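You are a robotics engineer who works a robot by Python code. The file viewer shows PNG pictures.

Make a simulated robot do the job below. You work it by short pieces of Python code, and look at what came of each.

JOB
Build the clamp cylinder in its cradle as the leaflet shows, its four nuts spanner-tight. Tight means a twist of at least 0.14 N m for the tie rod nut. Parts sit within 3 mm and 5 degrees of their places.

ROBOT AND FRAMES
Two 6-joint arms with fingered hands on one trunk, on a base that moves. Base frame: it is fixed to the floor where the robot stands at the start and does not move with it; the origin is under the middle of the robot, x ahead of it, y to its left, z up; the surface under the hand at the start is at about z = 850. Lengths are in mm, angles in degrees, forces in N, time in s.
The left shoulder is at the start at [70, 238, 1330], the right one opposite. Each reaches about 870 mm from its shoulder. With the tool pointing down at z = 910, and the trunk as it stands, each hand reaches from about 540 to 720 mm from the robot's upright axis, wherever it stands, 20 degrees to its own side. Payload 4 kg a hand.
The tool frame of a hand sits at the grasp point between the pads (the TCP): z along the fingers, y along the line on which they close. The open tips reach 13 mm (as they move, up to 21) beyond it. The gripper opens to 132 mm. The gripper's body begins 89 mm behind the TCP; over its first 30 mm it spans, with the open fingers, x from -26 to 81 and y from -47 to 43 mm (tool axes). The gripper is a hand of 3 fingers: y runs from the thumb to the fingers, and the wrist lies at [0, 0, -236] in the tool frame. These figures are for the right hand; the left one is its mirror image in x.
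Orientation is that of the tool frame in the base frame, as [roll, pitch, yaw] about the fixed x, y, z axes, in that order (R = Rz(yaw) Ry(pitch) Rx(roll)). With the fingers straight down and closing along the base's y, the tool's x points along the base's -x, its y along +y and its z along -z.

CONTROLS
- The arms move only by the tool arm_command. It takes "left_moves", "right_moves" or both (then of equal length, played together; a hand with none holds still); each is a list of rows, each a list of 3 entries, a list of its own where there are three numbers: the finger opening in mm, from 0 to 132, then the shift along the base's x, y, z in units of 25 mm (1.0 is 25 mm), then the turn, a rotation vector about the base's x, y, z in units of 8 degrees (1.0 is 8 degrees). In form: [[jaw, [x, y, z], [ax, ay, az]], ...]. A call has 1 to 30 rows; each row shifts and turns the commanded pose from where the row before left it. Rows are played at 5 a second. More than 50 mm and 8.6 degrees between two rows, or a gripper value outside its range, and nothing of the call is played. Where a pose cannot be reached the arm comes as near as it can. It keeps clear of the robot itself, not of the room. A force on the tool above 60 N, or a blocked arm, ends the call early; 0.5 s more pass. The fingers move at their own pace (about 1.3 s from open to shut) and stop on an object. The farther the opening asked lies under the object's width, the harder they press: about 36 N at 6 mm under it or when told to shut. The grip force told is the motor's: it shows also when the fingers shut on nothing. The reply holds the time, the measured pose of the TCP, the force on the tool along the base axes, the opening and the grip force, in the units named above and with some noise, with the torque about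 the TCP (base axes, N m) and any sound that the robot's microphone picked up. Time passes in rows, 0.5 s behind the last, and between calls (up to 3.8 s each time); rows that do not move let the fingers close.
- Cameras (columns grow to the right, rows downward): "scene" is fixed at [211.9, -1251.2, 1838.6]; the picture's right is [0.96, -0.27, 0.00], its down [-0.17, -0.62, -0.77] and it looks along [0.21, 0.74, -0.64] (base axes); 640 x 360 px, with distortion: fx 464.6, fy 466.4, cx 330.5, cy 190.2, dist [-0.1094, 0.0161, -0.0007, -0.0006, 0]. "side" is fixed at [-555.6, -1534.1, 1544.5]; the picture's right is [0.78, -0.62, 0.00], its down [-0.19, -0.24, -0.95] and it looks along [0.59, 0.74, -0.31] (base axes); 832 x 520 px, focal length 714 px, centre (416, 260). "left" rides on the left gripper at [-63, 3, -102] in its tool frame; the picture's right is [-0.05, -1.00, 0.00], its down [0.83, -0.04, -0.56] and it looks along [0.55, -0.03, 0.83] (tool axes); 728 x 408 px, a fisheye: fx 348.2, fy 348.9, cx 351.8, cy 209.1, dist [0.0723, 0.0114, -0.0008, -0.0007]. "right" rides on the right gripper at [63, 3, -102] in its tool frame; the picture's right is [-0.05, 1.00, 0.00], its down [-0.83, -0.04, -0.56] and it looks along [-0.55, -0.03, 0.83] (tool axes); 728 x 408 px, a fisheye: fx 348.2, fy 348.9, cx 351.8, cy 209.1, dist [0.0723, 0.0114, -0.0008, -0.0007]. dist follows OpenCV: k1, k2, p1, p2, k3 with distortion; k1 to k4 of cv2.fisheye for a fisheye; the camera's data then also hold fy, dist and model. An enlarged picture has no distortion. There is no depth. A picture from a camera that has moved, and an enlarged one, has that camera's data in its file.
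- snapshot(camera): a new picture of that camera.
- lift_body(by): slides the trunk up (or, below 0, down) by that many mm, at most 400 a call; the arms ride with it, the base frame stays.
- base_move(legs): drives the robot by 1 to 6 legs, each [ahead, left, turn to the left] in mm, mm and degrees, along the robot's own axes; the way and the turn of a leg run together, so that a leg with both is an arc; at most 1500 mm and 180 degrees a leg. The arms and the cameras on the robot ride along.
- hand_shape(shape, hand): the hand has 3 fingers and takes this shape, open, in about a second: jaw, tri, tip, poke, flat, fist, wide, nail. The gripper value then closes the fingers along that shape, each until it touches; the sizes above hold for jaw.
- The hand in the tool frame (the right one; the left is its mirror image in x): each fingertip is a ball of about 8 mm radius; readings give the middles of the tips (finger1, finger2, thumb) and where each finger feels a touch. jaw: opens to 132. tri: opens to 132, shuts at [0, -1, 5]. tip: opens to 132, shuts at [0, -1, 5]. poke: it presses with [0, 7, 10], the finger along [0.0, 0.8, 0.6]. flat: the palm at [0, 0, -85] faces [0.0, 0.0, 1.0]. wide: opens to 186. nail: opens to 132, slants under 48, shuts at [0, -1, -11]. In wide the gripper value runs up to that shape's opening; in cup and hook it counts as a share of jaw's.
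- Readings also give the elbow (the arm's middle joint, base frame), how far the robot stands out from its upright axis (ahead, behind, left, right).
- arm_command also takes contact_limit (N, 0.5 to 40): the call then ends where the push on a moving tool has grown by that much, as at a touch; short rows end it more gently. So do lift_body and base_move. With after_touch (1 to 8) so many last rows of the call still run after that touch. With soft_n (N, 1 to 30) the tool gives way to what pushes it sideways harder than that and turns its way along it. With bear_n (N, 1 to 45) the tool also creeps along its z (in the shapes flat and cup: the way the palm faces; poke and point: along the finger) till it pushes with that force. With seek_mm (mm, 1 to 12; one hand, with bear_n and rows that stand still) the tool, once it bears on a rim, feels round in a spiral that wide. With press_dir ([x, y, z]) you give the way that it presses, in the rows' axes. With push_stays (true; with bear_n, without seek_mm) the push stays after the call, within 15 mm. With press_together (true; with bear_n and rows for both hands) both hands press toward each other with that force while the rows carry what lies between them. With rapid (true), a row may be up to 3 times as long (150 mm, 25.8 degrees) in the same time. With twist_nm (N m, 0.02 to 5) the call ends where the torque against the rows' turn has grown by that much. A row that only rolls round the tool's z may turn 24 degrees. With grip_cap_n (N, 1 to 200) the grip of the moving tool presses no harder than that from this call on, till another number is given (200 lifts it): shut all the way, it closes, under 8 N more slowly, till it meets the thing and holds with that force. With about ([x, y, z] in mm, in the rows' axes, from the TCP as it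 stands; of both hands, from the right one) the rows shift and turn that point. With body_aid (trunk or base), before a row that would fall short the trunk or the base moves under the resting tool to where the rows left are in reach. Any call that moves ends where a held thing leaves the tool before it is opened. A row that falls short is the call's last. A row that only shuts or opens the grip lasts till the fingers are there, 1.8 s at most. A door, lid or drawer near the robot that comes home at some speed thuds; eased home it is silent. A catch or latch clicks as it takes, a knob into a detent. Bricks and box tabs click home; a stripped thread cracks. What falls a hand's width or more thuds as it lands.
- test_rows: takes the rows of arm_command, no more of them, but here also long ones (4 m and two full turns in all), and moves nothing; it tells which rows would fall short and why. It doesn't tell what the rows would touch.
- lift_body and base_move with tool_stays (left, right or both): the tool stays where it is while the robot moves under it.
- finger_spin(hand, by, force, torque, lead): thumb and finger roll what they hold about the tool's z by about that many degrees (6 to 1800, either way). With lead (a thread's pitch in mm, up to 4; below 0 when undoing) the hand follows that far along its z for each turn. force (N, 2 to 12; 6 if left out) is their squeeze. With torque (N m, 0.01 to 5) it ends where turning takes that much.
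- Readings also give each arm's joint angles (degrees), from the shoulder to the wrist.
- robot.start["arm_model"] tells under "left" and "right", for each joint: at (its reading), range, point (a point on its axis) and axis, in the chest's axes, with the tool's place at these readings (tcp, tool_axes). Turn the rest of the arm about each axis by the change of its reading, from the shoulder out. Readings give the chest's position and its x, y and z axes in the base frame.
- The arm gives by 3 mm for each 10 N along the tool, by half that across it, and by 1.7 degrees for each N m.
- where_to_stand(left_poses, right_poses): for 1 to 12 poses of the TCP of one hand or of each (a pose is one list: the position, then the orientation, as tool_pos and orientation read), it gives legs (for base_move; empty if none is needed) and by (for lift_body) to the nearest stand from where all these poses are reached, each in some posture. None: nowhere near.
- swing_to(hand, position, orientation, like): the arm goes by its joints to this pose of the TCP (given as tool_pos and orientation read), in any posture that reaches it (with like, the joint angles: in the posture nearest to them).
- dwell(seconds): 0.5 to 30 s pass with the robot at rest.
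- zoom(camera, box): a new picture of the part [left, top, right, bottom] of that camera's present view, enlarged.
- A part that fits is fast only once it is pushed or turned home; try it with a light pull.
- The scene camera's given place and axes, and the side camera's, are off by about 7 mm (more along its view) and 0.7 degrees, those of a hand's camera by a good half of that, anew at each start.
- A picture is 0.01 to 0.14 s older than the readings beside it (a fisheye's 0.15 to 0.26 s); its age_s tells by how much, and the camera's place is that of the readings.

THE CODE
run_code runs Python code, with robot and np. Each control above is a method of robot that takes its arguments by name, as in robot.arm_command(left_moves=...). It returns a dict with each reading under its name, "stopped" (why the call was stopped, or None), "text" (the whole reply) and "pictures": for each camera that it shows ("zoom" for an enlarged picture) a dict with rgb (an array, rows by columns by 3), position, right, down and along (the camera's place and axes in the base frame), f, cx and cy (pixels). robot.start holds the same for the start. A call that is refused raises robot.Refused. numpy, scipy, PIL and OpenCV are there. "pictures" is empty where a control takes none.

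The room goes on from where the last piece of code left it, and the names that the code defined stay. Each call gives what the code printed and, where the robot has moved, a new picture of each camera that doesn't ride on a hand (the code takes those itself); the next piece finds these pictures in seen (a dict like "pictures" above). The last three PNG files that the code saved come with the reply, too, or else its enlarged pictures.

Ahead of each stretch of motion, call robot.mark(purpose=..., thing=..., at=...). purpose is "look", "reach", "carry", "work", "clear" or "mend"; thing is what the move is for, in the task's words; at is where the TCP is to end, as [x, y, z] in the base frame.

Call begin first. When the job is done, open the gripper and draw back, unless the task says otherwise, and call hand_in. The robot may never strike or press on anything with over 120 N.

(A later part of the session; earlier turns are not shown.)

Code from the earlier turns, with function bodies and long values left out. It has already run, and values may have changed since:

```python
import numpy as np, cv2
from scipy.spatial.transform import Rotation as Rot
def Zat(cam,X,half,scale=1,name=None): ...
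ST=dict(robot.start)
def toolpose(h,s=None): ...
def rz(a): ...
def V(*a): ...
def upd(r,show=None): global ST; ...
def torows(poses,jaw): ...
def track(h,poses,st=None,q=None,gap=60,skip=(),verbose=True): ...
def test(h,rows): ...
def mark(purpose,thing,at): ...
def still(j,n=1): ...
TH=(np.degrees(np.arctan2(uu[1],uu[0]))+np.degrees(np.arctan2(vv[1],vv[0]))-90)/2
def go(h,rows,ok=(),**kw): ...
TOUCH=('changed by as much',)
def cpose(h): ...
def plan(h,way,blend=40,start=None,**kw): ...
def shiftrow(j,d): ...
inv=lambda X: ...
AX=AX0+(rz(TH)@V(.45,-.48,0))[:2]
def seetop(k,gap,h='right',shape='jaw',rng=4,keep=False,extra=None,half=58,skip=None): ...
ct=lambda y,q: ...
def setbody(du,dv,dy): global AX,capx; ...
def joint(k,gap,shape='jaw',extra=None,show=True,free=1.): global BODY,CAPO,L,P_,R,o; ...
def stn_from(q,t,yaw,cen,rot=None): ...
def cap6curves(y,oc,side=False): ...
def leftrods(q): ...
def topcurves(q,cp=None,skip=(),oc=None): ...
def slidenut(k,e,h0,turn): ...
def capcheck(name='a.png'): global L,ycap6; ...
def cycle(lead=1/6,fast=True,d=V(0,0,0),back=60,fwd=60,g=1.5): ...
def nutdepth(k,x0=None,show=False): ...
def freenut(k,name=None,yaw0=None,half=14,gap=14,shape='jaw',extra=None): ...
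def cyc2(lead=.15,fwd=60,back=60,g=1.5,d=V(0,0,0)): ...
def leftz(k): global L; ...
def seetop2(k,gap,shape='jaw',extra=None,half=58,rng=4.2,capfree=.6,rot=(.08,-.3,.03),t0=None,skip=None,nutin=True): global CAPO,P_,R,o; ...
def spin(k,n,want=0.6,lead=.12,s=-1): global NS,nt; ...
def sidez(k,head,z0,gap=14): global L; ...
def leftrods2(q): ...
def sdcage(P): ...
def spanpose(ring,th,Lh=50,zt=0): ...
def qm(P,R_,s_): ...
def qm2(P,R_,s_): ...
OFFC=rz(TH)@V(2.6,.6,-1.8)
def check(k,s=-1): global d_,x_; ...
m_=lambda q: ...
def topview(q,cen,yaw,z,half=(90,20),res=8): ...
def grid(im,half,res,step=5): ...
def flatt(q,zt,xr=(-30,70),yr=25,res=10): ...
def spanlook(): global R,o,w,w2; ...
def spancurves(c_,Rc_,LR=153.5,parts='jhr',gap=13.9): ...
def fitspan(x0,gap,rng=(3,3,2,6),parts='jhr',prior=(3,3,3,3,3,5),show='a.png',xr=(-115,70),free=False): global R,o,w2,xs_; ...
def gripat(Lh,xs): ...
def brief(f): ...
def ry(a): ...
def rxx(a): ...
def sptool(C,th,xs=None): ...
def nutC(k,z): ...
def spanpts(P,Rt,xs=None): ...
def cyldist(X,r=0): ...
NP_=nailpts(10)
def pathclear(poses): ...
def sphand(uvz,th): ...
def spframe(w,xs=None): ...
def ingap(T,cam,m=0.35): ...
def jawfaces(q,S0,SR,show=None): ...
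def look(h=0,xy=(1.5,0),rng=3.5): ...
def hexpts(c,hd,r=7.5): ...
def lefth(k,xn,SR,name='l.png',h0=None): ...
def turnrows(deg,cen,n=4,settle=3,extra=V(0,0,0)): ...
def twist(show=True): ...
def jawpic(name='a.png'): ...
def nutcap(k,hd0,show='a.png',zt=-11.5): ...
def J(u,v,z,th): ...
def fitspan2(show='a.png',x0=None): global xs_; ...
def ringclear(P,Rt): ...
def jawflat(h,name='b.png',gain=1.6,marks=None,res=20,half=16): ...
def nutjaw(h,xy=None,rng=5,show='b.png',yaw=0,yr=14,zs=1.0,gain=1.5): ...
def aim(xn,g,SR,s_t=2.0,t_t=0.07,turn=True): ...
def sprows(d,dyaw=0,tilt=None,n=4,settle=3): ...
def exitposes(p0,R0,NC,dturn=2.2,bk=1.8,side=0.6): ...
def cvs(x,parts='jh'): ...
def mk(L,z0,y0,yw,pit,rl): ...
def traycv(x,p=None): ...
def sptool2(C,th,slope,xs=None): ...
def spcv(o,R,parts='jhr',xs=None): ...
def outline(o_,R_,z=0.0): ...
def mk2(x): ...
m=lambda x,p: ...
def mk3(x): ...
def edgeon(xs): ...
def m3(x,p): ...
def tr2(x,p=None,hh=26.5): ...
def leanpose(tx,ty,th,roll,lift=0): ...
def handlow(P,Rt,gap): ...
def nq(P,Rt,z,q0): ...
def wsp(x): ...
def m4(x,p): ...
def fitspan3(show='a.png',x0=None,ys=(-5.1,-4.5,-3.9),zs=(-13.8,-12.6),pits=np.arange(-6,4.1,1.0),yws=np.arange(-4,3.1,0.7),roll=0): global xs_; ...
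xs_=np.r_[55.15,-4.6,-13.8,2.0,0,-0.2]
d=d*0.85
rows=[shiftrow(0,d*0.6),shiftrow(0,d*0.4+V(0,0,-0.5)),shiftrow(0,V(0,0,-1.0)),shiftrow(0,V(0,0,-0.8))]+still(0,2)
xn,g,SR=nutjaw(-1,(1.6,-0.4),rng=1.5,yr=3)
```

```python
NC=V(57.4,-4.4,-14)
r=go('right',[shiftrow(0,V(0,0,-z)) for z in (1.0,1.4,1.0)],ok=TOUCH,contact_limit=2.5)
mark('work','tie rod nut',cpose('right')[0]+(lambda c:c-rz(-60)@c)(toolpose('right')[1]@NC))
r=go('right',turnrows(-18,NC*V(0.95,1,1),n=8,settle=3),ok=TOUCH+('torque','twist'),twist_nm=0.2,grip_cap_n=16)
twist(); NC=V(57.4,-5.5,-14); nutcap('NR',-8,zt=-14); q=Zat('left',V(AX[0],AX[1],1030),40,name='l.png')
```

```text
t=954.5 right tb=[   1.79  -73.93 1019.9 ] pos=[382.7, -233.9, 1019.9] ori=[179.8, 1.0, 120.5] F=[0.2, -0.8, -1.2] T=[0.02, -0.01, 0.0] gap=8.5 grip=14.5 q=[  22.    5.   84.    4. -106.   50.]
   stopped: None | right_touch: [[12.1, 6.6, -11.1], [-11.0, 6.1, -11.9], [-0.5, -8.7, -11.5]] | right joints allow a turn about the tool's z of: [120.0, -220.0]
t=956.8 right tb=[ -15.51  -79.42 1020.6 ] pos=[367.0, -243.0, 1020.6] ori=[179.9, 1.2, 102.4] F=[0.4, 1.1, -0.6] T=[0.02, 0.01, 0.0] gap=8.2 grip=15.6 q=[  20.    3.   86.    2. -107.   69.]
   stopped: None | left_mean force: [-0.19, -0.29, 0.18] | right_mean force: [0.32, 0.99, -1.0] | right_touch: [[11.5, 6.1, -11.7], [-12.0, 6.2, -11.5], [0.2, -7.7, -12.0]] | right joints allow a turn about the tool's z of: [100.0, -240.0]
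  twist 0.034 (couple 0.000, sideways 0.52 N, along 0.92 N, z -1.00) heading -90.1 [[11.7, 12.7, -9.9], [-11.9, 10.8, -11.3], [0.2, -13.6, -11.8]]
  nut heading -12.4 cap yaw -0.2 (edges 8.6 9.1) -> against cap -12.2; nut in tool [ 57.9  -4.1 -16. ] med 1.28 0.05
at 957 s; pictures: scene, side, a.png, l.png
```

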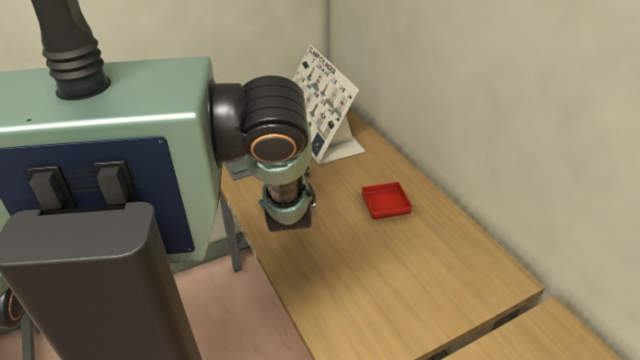

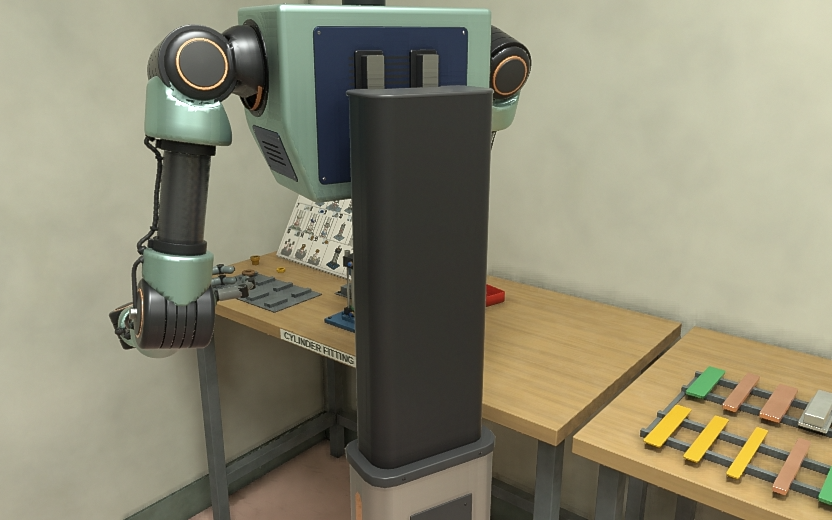

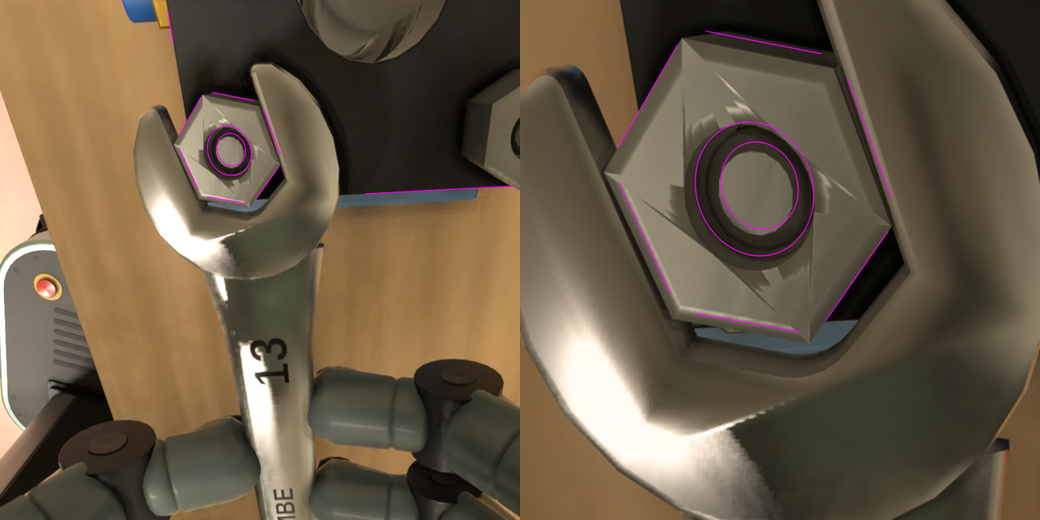

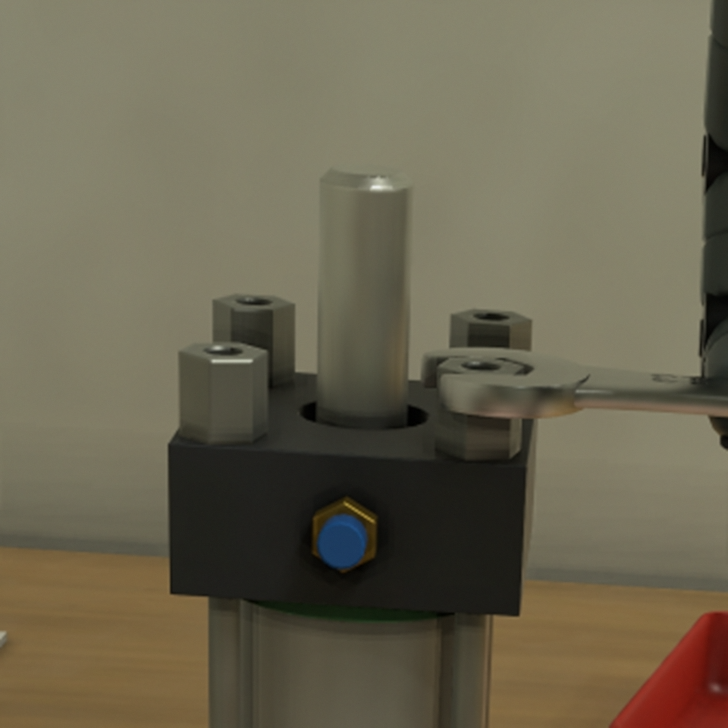

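```python
NC=V(57.5,-4.7,-14)
o,R=toolpose('right')
r=go('right',turnrows(-26,NC*V(0.99,1,1),n=10,settle=3,extra=R[:,0]*V(1,1,0)*0.3),ok=TOUCH+('torque','twist'),twist_nm=0.1,contact_limit=2.4)
if ST['stopped']: upd(robot.dwell(seconds=0.5))
twist(); nutcap('NR',-36,zt=-14); q=Zat('left',V(AX[0],AX[1],1030),40,name='l.png')
```

```text
t=959.6 right tb=[ -39.67  -75.19 1021.1 ] pos=[342.5, -244.1, 1021.1] ori=[179.8, 1.2, 76.7] F=[1.4, 0.8, -1.7] T=[-0.01, 0.02, -0.02] gap=8.2 grip=16.2 q=[  19.   -1.   87.   -1. -108.   95.]
   stopped: None | left_mean force: [0.27, 0.17, 0.03] | right_mean force: [0.53, 0.53, -0.72] | right_touch: [[11.6, 6.1, -11.3], [-12.2, 6.1, -11.3], [-0.4, -8.1, -11.6]] | right joints allow a turn about the tool's z of: [70.0, -260.0]
  twist 0.006 (couple -0.020, sideways 0.39 N, along 0.65 N, z -0.72) heading -115.8 [[11.7, 12.7, -9.9], [-11.8, 12.2, -11.2], [0.2, -13.6, -11.8]]
  nut heading -37.6 cap yaw -0.3 (edges 8.2 8.8) -> against cap -37.3; nut in tool [ 57.5  -5.5 -16.1] med 0.77 0.07
at 960 s; pictures: scene, side, a.png, l.png
```

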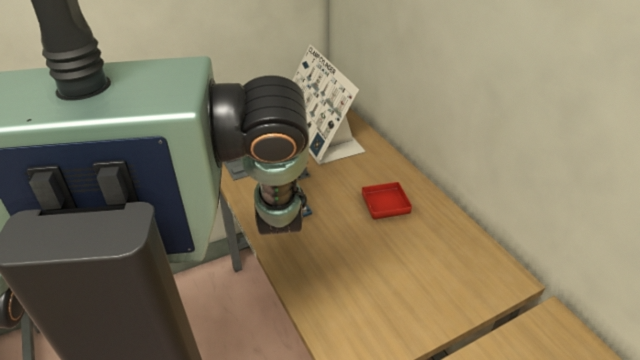

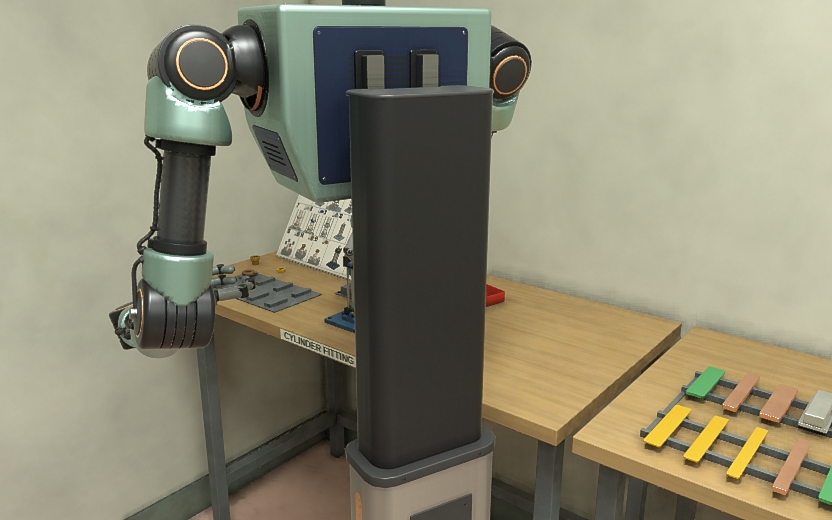

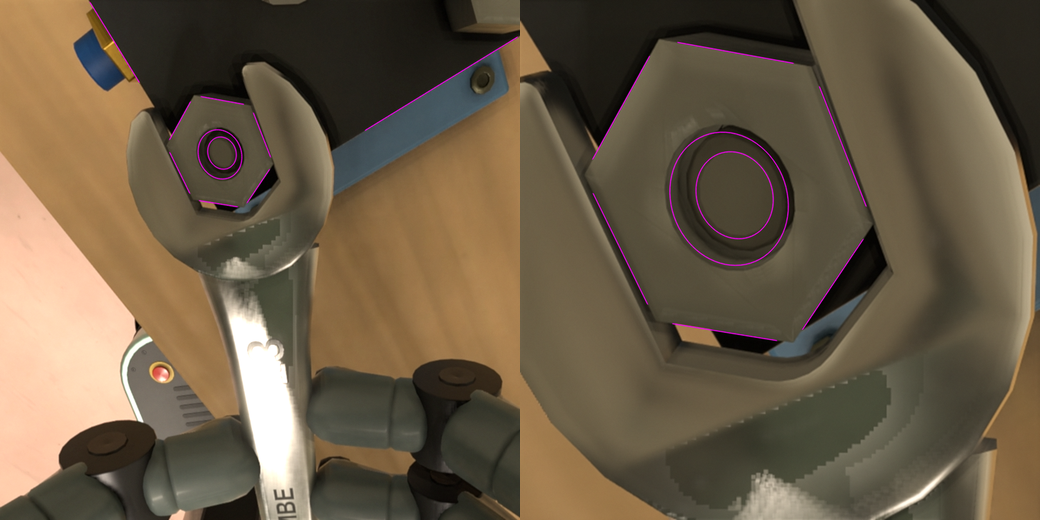

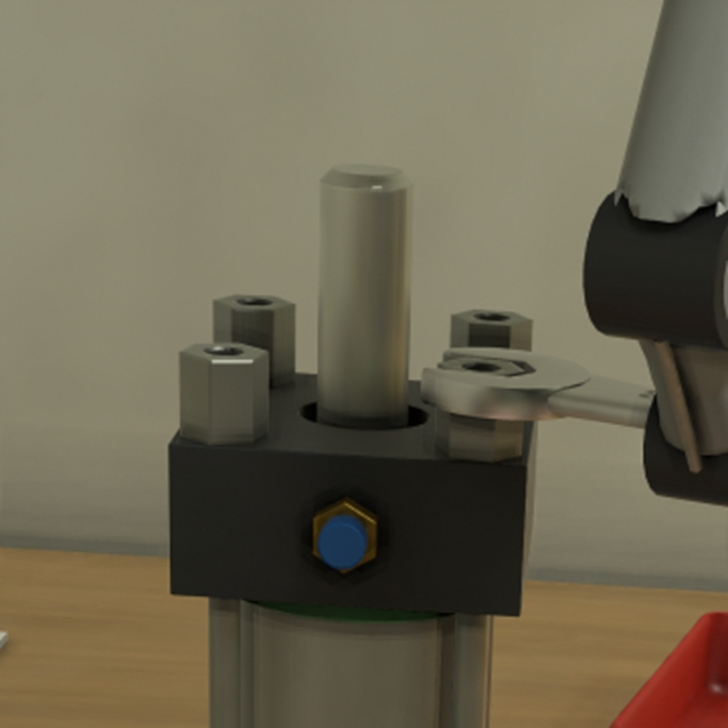

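```python
NC=V(57.5,-5.0,-14)
test('right',turnrows(-70,NC,n=20,settle=0))
print([(th,int(cyldist((lambda P,Rt:P+NP_[:,:3]@Rt.T)(*sptool(nutC('NR',1038)+OFFC,th)),NP_[:,3]))) for th in range(-120,-215,-10)])
o,R=toolpose('right')
r=go('right',turnrows(-28,NC*V(1.0,1,1),n=10,settle=3),ok=TOUCH+('torque','twist'),twist_nm=0.1,contact_limit=2.4)
if ST['stopped']: upd(robot.dwell(seconds=0.5))
twist(); nutcap('NR',-62,zt=-15); q=Zat('left',V(AX[0],AX[1],1030),40,name='l.png')
```

```text
test: every row is in reach
right fingertips at the last pose, as now bent (base frame): [[307.0, -209.0, 1030.0], [284.0, -211.0, 1031.0], [293.0, -184.0, 1032.0]]
[(-120, 27), (-130, 25), (-140, 24), (-150, 23), (-160, 22), (-170, 20), (-180, 16), (-190, 13), (-200, 10), (-210, 8)]
t=962.4 right tb=[ -61.95  -58.36 1020.4 ] pos=[317.1, -232.5, 1020.4] ori=[179.9, 1.2, 48.7] F=[-0.7, 0.0, -0.6] T=[0.01, -0.01, 0.01] gap=8.2 grip=15.7 q=[  20.   -4.   85.   -4. -106.  124.]
   stopped: None | left_mean force: [0.56, -0.1, -0.1] | right_mean force: [-0.46, -0.72, -0.88] | right_touch: [[10.7, 6.3, -12.7], [-12.0, 5.5, -11.1], [0.5, -7.5, -11.6]] | right joints allow a turn about the tool's z of: [40.0, -290.0]
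  twist 0.013 (couple 0.010, sideways 0.13 N, along -0.83 N, z -0.88) heading -143.8 [[12.2, 10.9, -11.5], [-11.8, 12.2, -11.2], [0.2, -13.6, -11.8]]
  nut heading -65.5 cap yaw -0.3 (edges 8.3 8.7) -> against cap -65.2; nut in tool [ 56.7  -4.9 -18.3] med 0.99 0.06
at 962 s; pictures: scene, side, a.png, l.png
```

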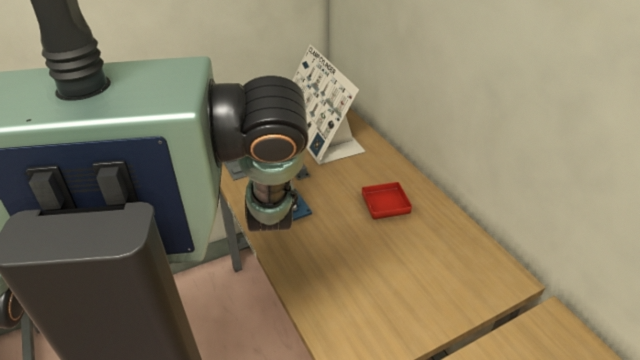

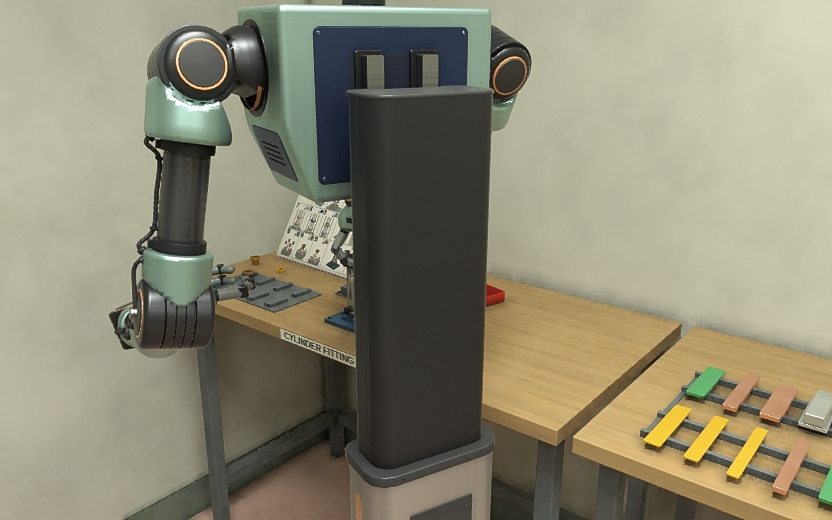

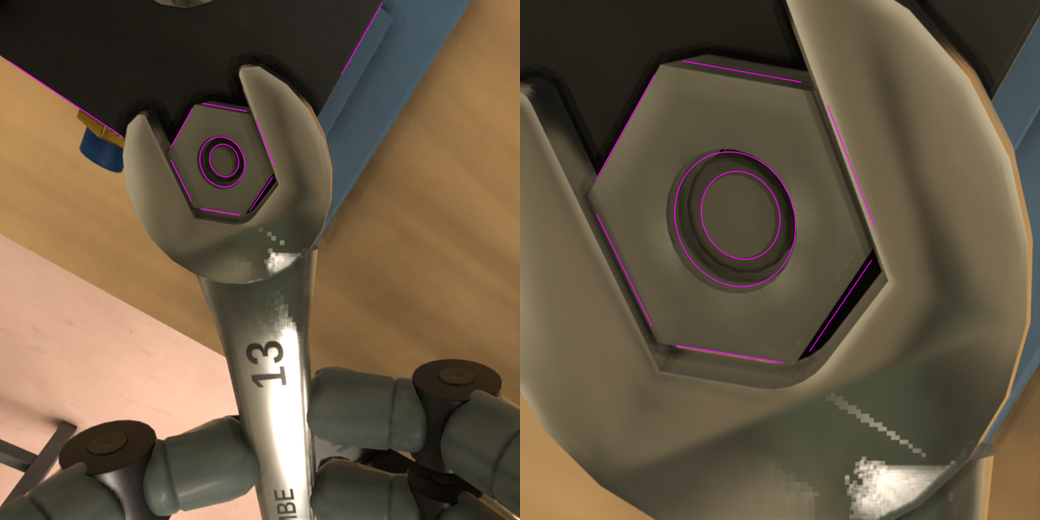

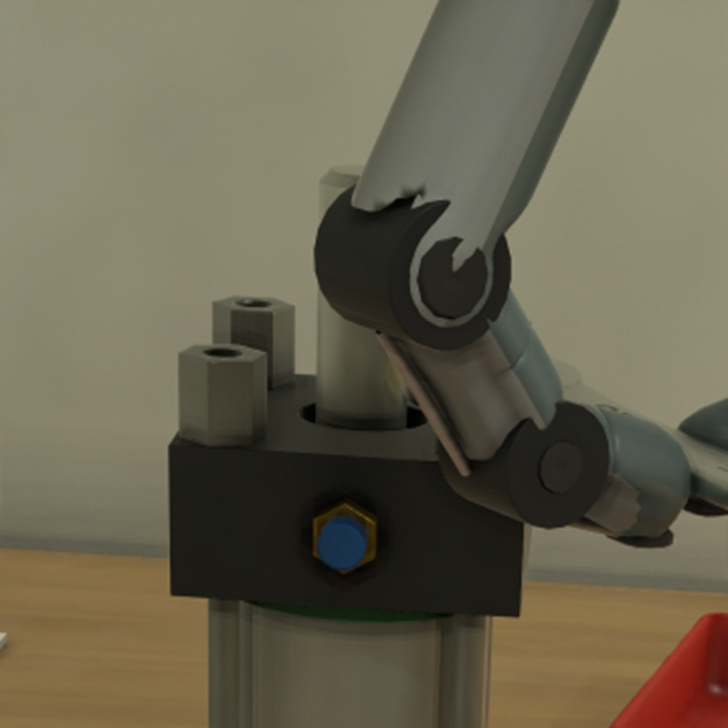

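```python
NC=V(57.2,-5.0,-14)
o,R=toolpose('right')
r=go('right',turnrows(-22,NC*V(1.0,1,1),n=8,settle=3,extra=R[:,0]*V(1,1,0)*-0.3),ok=TOUCH+('torque','twist'),twist_nm=0.1,contact_limit=2.4)
if ST['stopped']: upd(robot.dwell(seconds=0.5))
twist(); nutcap('NR',-86,zt=-16); q=Zat('scene',V(AX[0],AX[1],1030),50,name='l.png')
```

```text
t=964.8 right tb=[ -73.7   -40.19 1020.2 ] pos=[301.7, -217.3, 1020.2] ori=[179.7, 1.2, 26.7] F=[2.4, 0.0, -1.4] T=[0.0, 0.05, 0.01] gap=8.4 grip=16.1 q=[  23.   -7.   81.   -5. -105.  146.]
   stopped: None | left_mean force: [0.32, 0.5, -0.03] | right_mean force: [1.66, 0.37, -1.09] | right_touch: [[11.6, 6.2, -12.2], [-11.5, 6.3, -11.1], [0.3, -8.4, -11.7]] | right joints allow a turn about the tool's z of: [20.0, -310.0]
  twist 0.042 (couple 0.010, sideways 0.41 N, along 1.67 N, z -1.09) heading -165.8 [[12.2, 10.9, -11.5], [-11.8, 12.2, -11.2], [0.2, -13.6, -11.8]]
  nut heading -86.9 cap yaw -0.5 (edges 8.3 9.1) -> against cap -86.4; nut in tool [ 57.   -5.5 -16.5] med 0.78 0.05
at 965 s; pictures: scene, side, a.png, l.png
```

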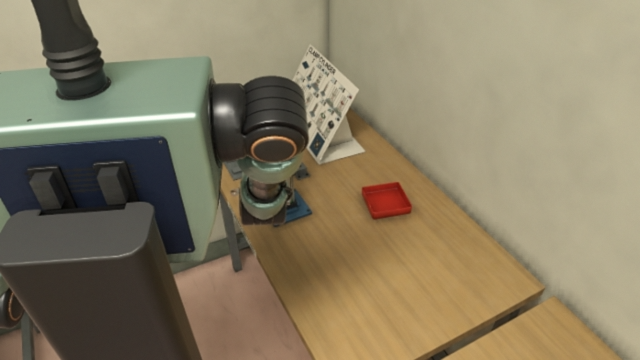

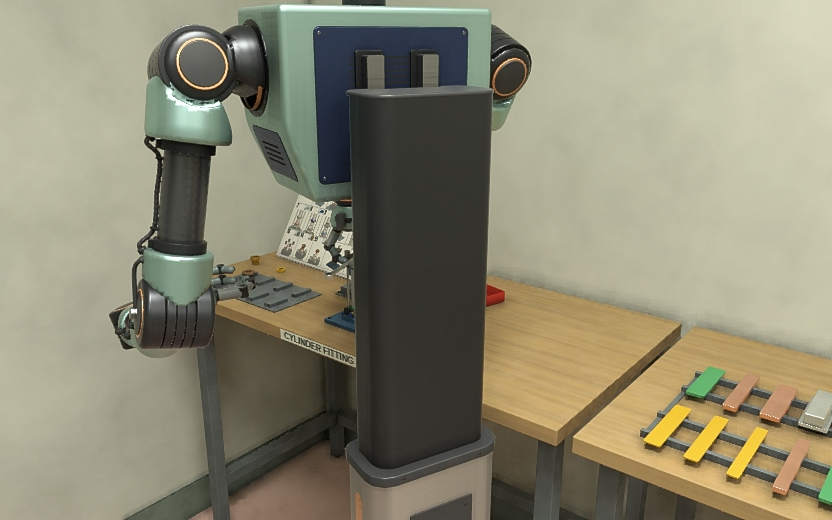

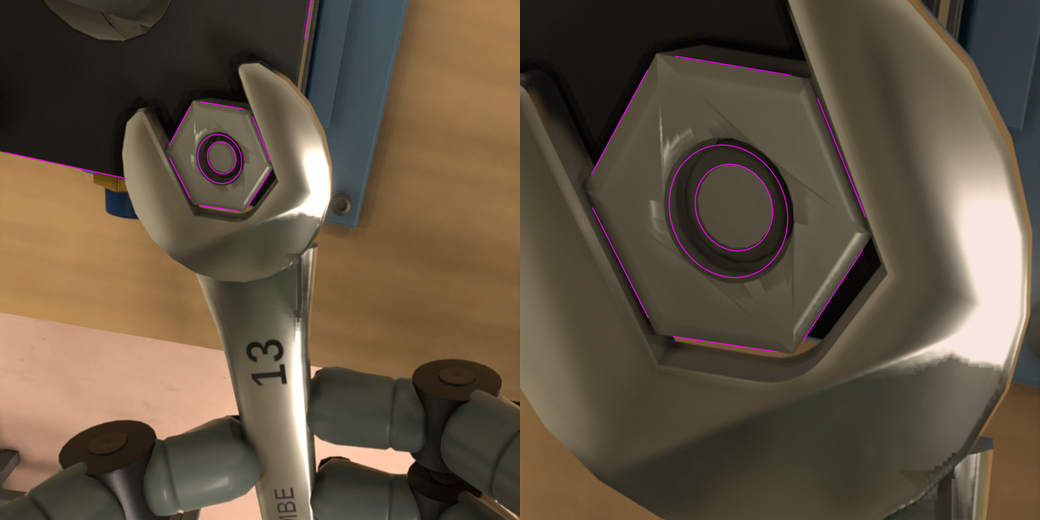

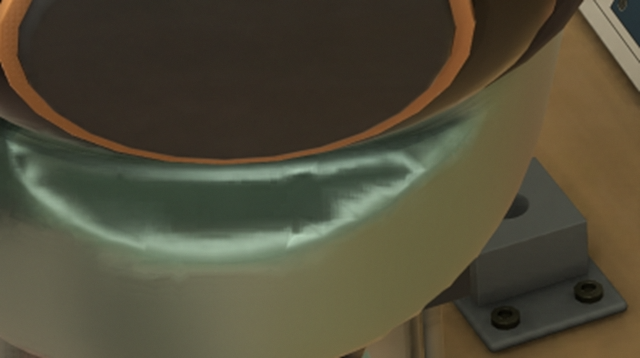

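```python
print([(th,int(cyldist((lambda P,Rt:P+NP_[:,:3]@Rt.T)(*sptool(nutC('NR',1038)+OFFC,th)),NP_[:,3]))) for th in range(-45,-85,-5)])
NC=V(57.2,-5.2,-14)
o,R=toolpose('right')
rows=turnrows(-18,NC*V(0.98,1,1),n=7,settle=3,extra=R[:,0]*V(1,1,0)*0.3); test('right',rows)
r=go('right',rows,ok=TOUCH+('torque','twist'),twist_nm=0.1,contact_limit=2.8)
if ST['stopped']: upd(robot.dwell(seconds=0.5))
twist(); nutcap('NR',-104,zt=-16)
```

```text
[(-45, -4), (-50, -1), (-55, 0), (-60, 3), (-65, 7), (-70, 10), (-75, 13), (-80, 17)]
  test: every row is in reach
right fingertips at the last pose, as now bent (base frame): [[308.0, -210.0, 1031.0], [285.0, -214.0, 1031.0], [293.0, -187.0, 1032.0]]
t=967.0 right tb=[ -77.    -20.92 1019.2 ] pos=[294.3, -199.2, 1019.2] ori=[179.9, 1.1, 8.8] F=[2.1, -0.6, -0.9] T=[0.0, 0.08, 0.02] gap=8.4 grip=15.4 q=[  25.   -7.   78.   -6. -103.  165.]
   stopped: None | left_mean force: [-0.09, 0.15, -0.37] | right_mean force: [2.53, -0.27, -1.19] | right_touch: [[11.2, 5.9, -11.2], [-11.3, 6.0, -11.2], [-0.1, -7.9, -12.5]] | right joints allow a turn about the tool's z of: [0.0, -330.0]
  twist 0.070 (couple 0.020, sideways 0.65 N, along 2.48 N, z -1.19) heading -183.7 [[12.2, 10.9, -11.5], [-11.8, 12.2, -11.2], [0.2, -13.6, -11.8]]
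  nut heading -103.4 cap yaw -0.9 (edges 8.3 8.5) -> against cap -102.5; nut in tool [ 57.   -6.6 -16.7] med 0.80 0.04
at 967 s; pictures: scene, side, a.png
```

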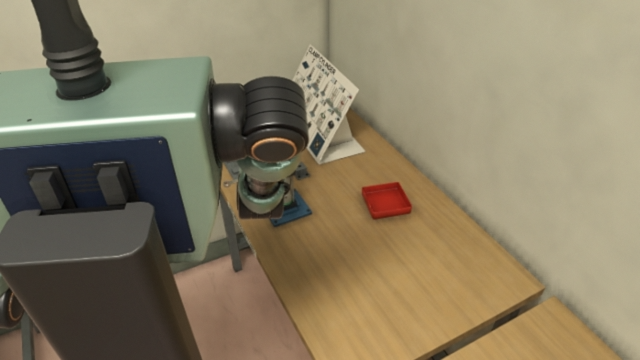

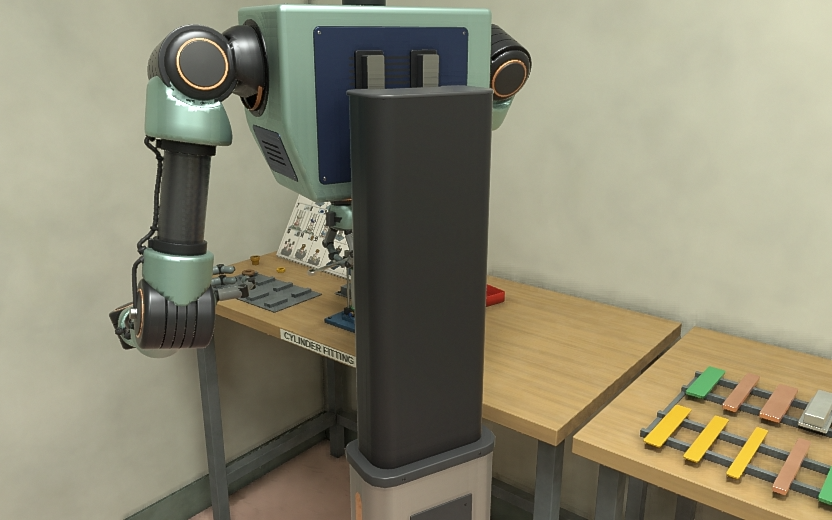

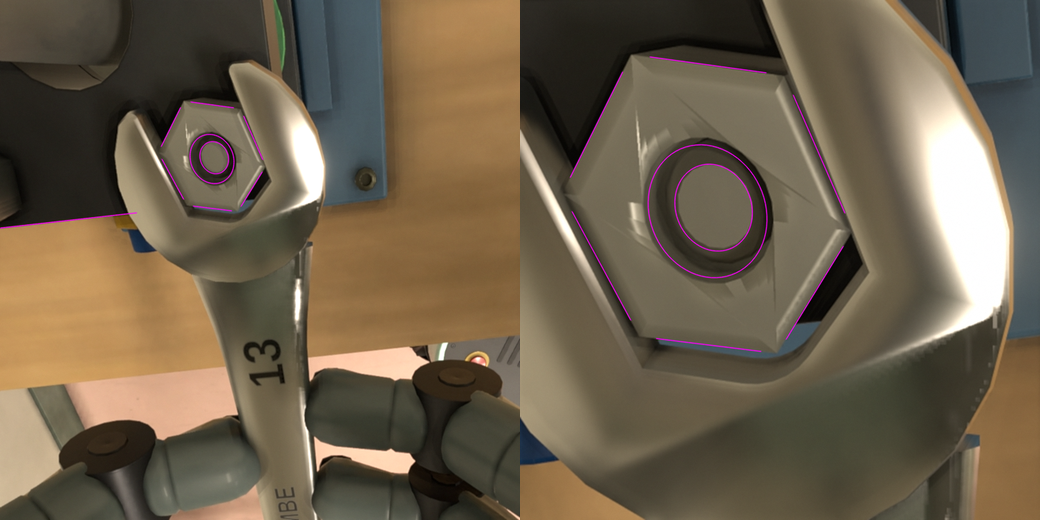

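```python
NC=V(57.0,-6.5,-14); o,R=toolpose('right')
r=go('right',turnrows(4.5,NC*V(0.72,1,1),n=3,settle=2,extra=R[:,0]*V(1,1,0)*0.8),ok=TOUCH)
NC=V(57,-5,-14); twist()
fitspan3(None,x0=np.r_[55.3,-4,-15.6,0,1,0.5],pits=np.arange(-2,7.1,1),yws=np.arange(-1.4,1.5,0.7)); xs_[3]=0
xn,g,SR=nutjaw(-4,(1.6,-0.4),rng=1.5,yr=6,zs=1.5)
```

```text
t=968.1 right tb=[ -76.49  -26.46 1019.7 ] pos=[296.0, -204.5, 1019.7] ori=[179.7, 1.0, 13.1] F=[0.2, 0.2, 0.1] T=[-0.06, -0.02, 0.0] gap=8.7 grip=16.3 q=[  25.   -7.   78.   -6. -103.  160.]
   stopped: None | left_mean force: [-0.16, -0.25, -0.26] | right_mean force: [0.04, -0.13, -0.64] | right_touch: [[10.9, 6.2, -13.2], [-10.2, 5.3, -10.9], [-0.3, -9.0, -12.1]] | right joints allow a turn about the tool's z of: [10.0, -330.0]
  twist 0.008 (couple 0.000, sideways 0.13 N, along 0.02 N, z -0.64) heading -179.4 [[12.2, 10.9, -11.5], [-12.3, 10.7, -10.8], [0.2, -13.6, -11.8]]
  spanner in tool [ 55.4   -5.58 -21.68  -3.43   7.32  -0.6 ] med 0.76 handle middle at the pinch [  0.8  -1.9 -12.3]
  nut: along/across jaws 1.05 0.80 yaw 0.6 under jaws -0.3 tilt [-6.3 -0.3] med 0.27
at 968 s; pictures: scene, side, b.png
```

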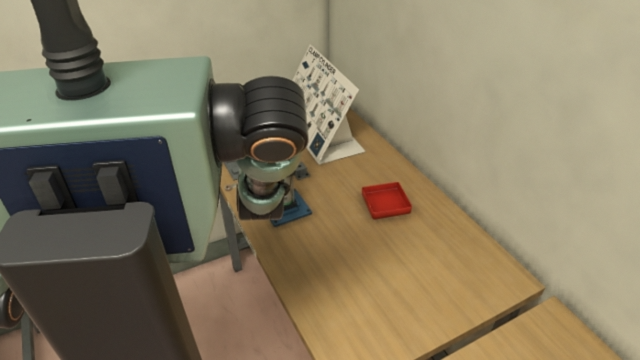

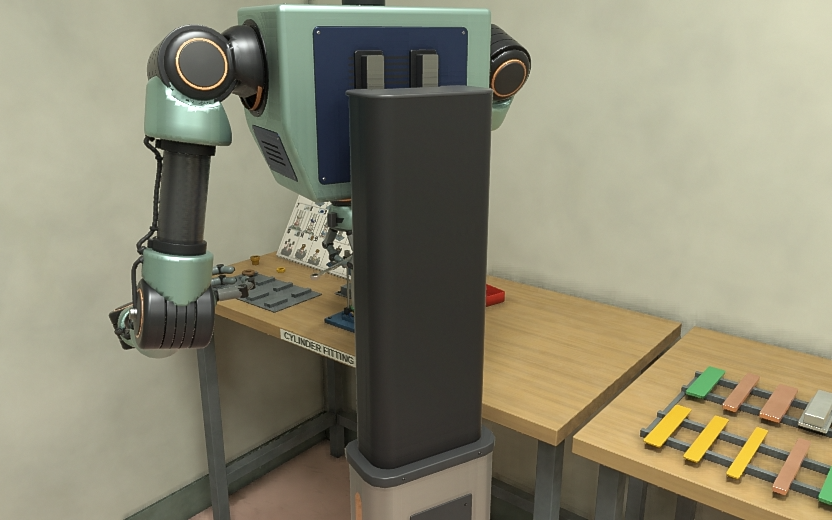

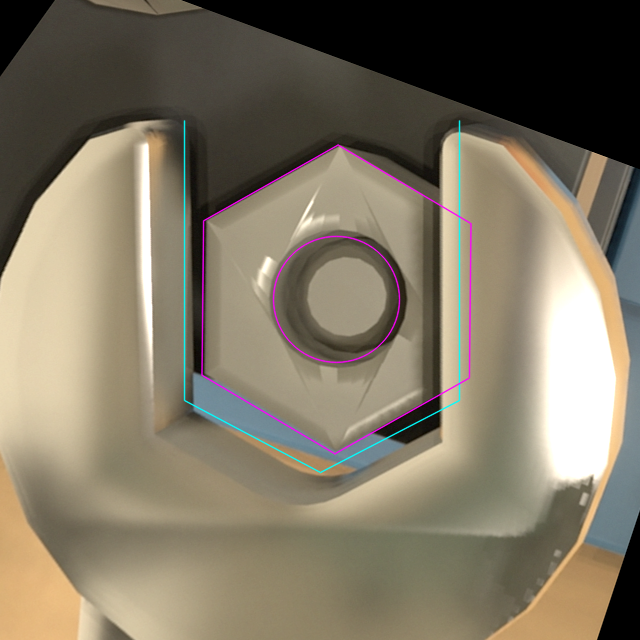

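```python
o,R=toolpose('right'); p0,R0=cpose('right')
d,dy,tilt=aim(xn,g,SR); print(d,dy,tilt)
c=R@xs_[:3]; Cj=p0+c
nutp=Cj+SR@V(g[0],g[1],0); nutp[2]=Cj[2]
xs_l=xs_.copy(); xs_l[4]=5.5
th_now=np.degrees(np.arctan2(-SR[1,0],-SR[0,0]))-TH-360*(np.degrees(np.arctan2(-SR[1,0],-SR[0,0]))-TH>0); print(th_now)
th1=th_now-xn[3]+60
def onnut(th,dz,xs):
    a=rz(th+TH+180+16.5)@V(1,0,0)
    P,Rt=sptool(nutp-a*2.0+V(0,0,dz),th,xs)
    Rs_=Rot.from_rotvec(xs_[3:],degrees=True).as_matrix()
    return P,Rt
way=[(p0+V(0,0,5),R0)]
for f in (0.25,0.5,0.75,1.0):
    xs=xs_.copy(); xs[4]=1+(5.5-1)*f
    way.append(onnut(th_now+(th1-th_now)*f,7 if f<1 else 3.2,xs))
poses=plan('right',way,blend=6,v=11,w=7); print(len(poses)); pathclear(poses); _=track('right',poses,skip=('cage',))
print([round((P+Rt@xs_[:3]-nutp)[2],1) for P,Rt in poses]); test('right',torows(poses,0))
```

```text
[-0.45 -1.09  0.  ] -0.590884680347132 [-1.19  6.2   0.  ]
-178.7324649310994
13
  spanner [4 5 7 7 8 8 8 8 7 7 7 7 6] 
  fingers [16 18 21 23 26 27 27 27 28 29 29 30 30]
  12 rows; q min [  23.   -7.   76.   -6. -111.  100.] max [  26.   -1.   83.    0. -103.  161.] end [  23.   -1.   82.    0. -111.  100.] margin 3.2 max step 6.6 clear (41, 'prod/cam')
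[np.float64(0.0), np.float64(3.1), np.float64(5.4), np.float64(6.2), np.float64(7.0), np.float64(7.0), np.float64(7.0), np.float64(7.0), np.float64(7.0), np.float64(6.2), np.float64(4.7), np.float64(3.7), np.float64(3.2)]
  test: every row is in reach
right fingertips at the last pose, as now bent (base frame): [[353.0, -235.0, 1037.0], [346.0, -258.0, 1040.0], [326.0, -239.0, 1040.0]]
at 968 s; pictures: scene, side
```

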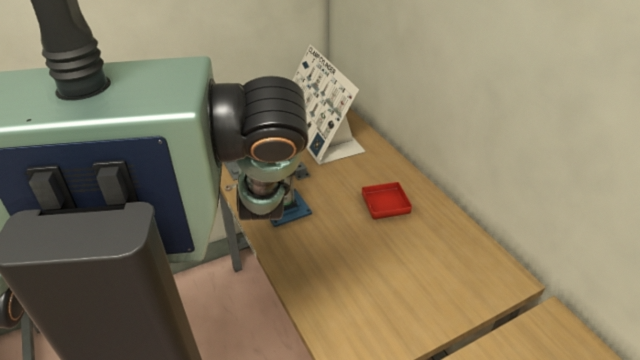

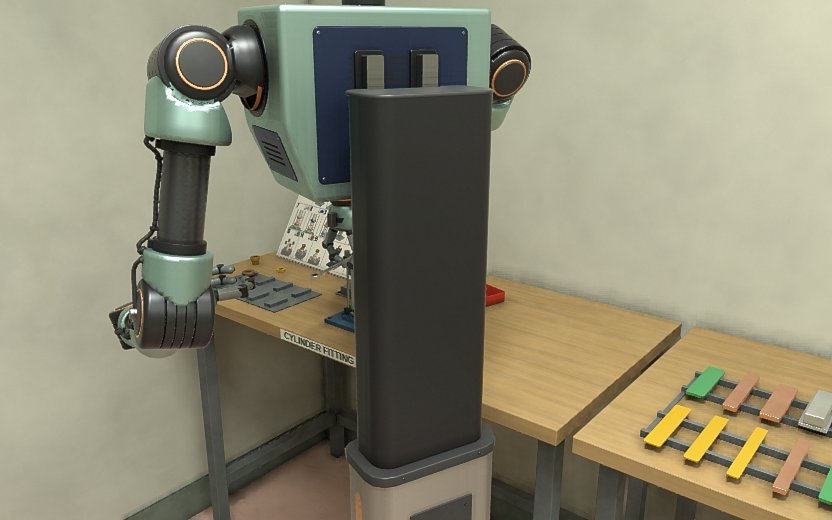

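```python
way[-1]=onnut(th1,4.5,xs)
poses=plan('right',way,blend=6,v=11,w=7)
mark('reach','tie rod nut',way[-1][0]-V(0,0,9))
r=go('right',torows(poses,0)+still(0,3))
print(ST['right_fingertips'])
fitspan3('a.png',pits=np.arange(1,11.1,1),yws=np.arange(-2.1,1.5,0.7),zs=(-15,-13.8)); print(xs_[3]); xs_[3]=0
xn,g,SR=nutjaw(4,(1.8,-0.4),rng=3.6,yr=6,zs=1.5)
q=Zat('left',V(AX[0],AX[1],1035),40,name='l.png')
```

```text
t=971.3 right tb=[ -43.1   -74.02 1029.4 ] pos=[338.9, -243.7, 1029.4] ori=[179.9, 5.9, 72.8] F=[-0.4, -0.7, -0.7] T=[0.01, -0.02, -0.01] gap=8.6 grip=16.1 q=[  22.   -1.   84.    0. -112.   99.]
   stopped: None | left_mean force: [0.21, 0.2, 0.08] | right_mean force: [-0.05, 0.04, -0.83] | right_touch: [[10.4, 5.5, -13.5], [-11.0, 5.8, -11.3], [0.5, -8.2, -12.3]] | right joints allow a turn about the tool's z of: [70.0, -270.0]
[[12.2, 10.9, -11.5], [-12.3, 10.7, -10.8], [0.2, -13.6, -11.8]]
  spanner in tool [ 54.3   -4.44 -21.23  -2.28   7.26   0.24] med 0.65 handle middle at the pinch [  0.7  -1.7 -12. ]
-2.2763171317202042
  nut: along/across jaws 2.32 -1.67 yaw -0.6 under jaws 4.3 tilt [-1.3 -0. ] med 0.35
at 971 s; pictures: scene, side, a.png, b.png, l.png
```

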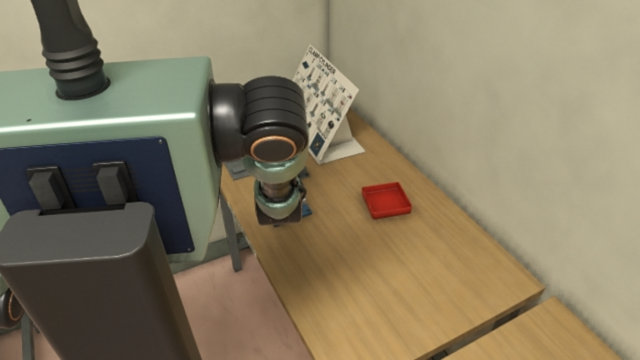

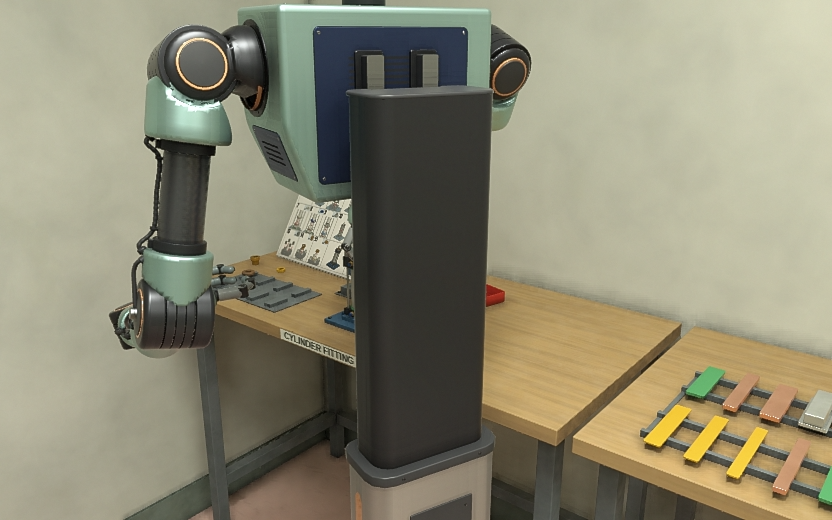

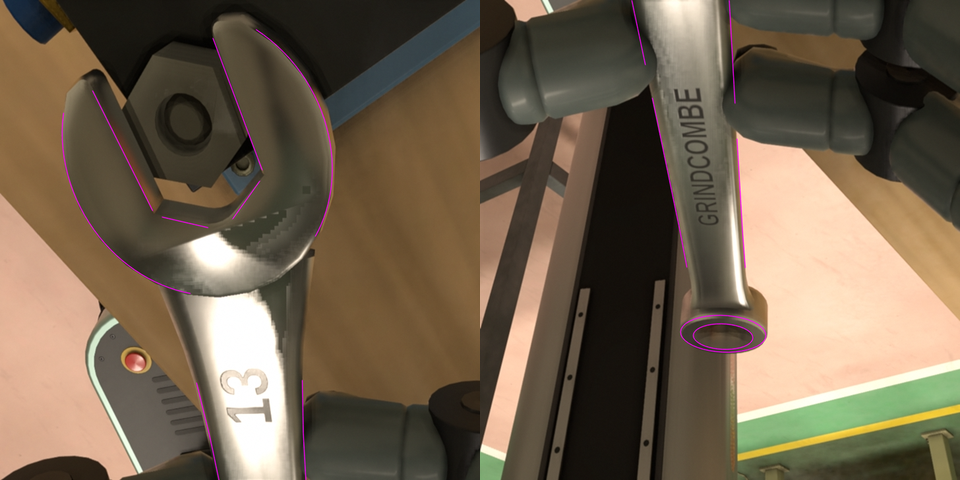

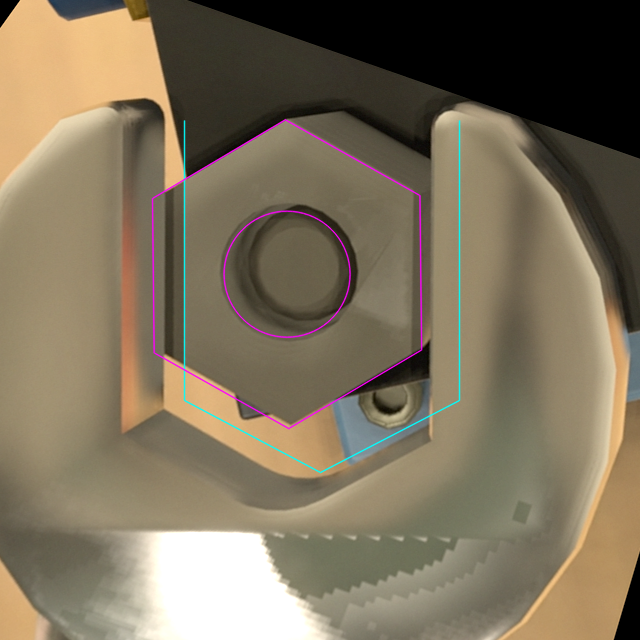

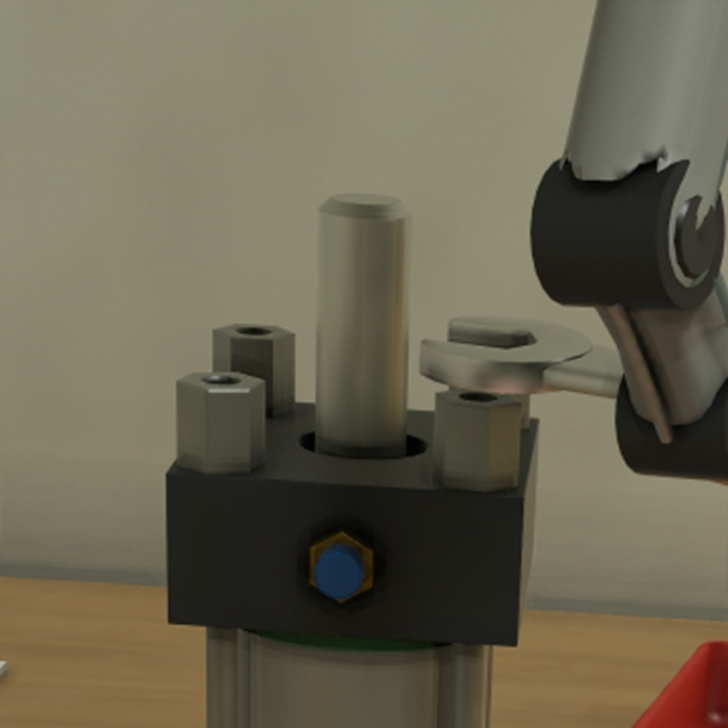

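```python
d,dy,tilt=aim(xn,g,SR,s_t=2.0,turn=False); print(d)
r=go('right',sprows(d*0.7+V(0,0,-3.0),n=3),ok=TOUCH)
fitspan3(None,pits=np.arange(4,10.1,1),yws=np.arange(-1.4,1.5,0.7),zs=(-15,-13.8)); xs_[3]=0
xn,g,SR=nutjaw(1,(2.0,-0.8),rng=2.4,yr=3)
```

```text
[-1.74  0.35  0.  ]
t=972.6 right tb=[ -44.24  -73.15 1025.9 ] pos=[337.6, -243.1, 1025.9] ori=[179.9, 5.9, 72.8] F=[-0.5, 0.5, 0.3] T=[0.01, 0.0, -0.02] gap=8.6 grip=15.9 q=[  22.   -1.   83.    0. -111.   99.]
   stopped: None | left_mean force: [-0.2, 0.37, -0.04] | right_mean force: [-0.22, -0.2, -1.11] | right_touch: [[10.8, 6.1, -12.6], [-10.5, 5.9, -10.9], [-0.4, -8.1, -12.0]] | right joints allow a turn about the tool's z of: [70.0, -270.0]
  spanner in tool [ 54.24  -4.45 -21.21  -2.27   7.27   0.24] med 0.59 handle middle at the pinch [  0.7  -1.7 -12. ]
  nut: along/across jaws 3.00 0.46 yaw -1.3 under jaws -1.5 tilt [-1.6  0.1] med 0.62
at 973 s; pictures: scene, side, b.png
```

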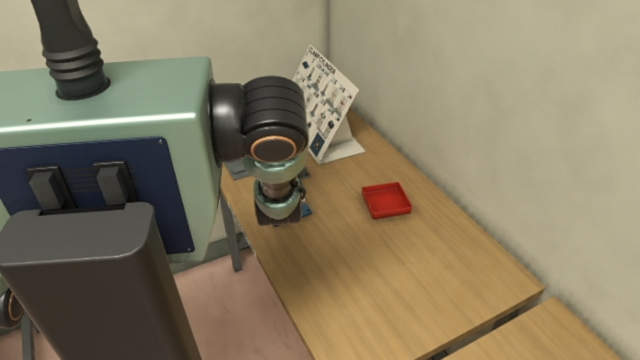

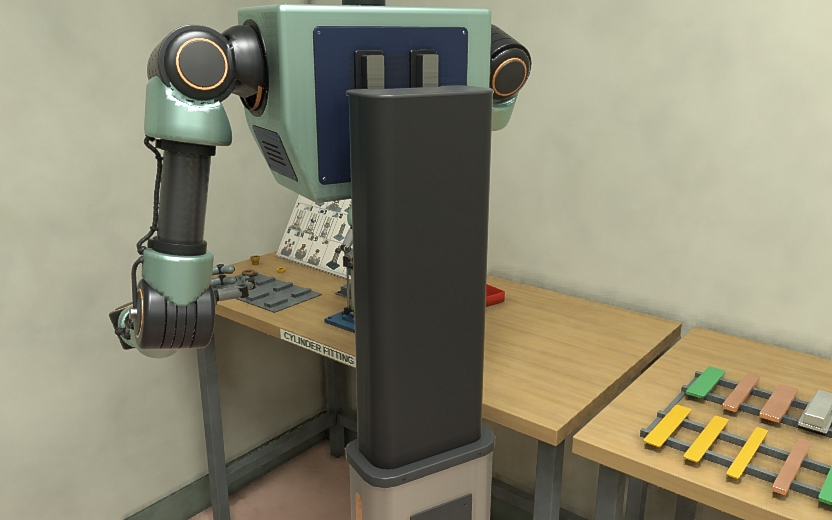

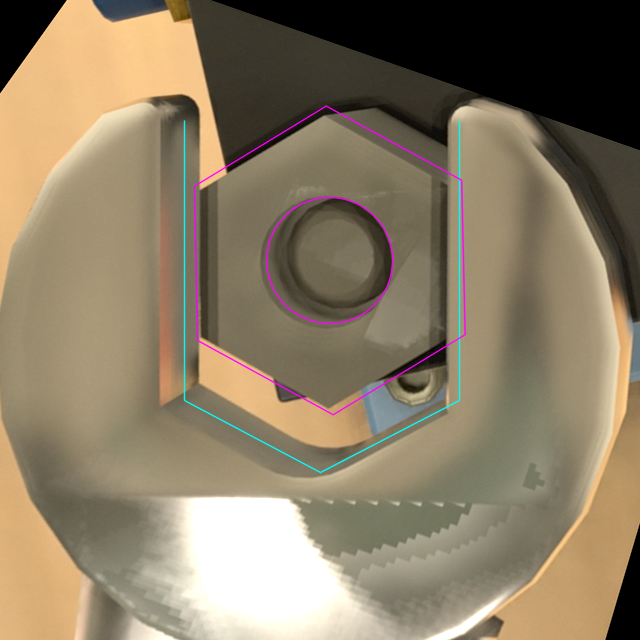

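```python
xn,g,SR=nutjaw(1.2,(2.6,-0.8),rng=1.2,yr=3,zs=0.15,gain=2.2)
```

```text
nut: along/across jaws 2.64 -0.06 yaw -3.4 under jaws 0.8 tilt [-1.6  0.1] med 1.33
at 973 s; pictures: b.png
```

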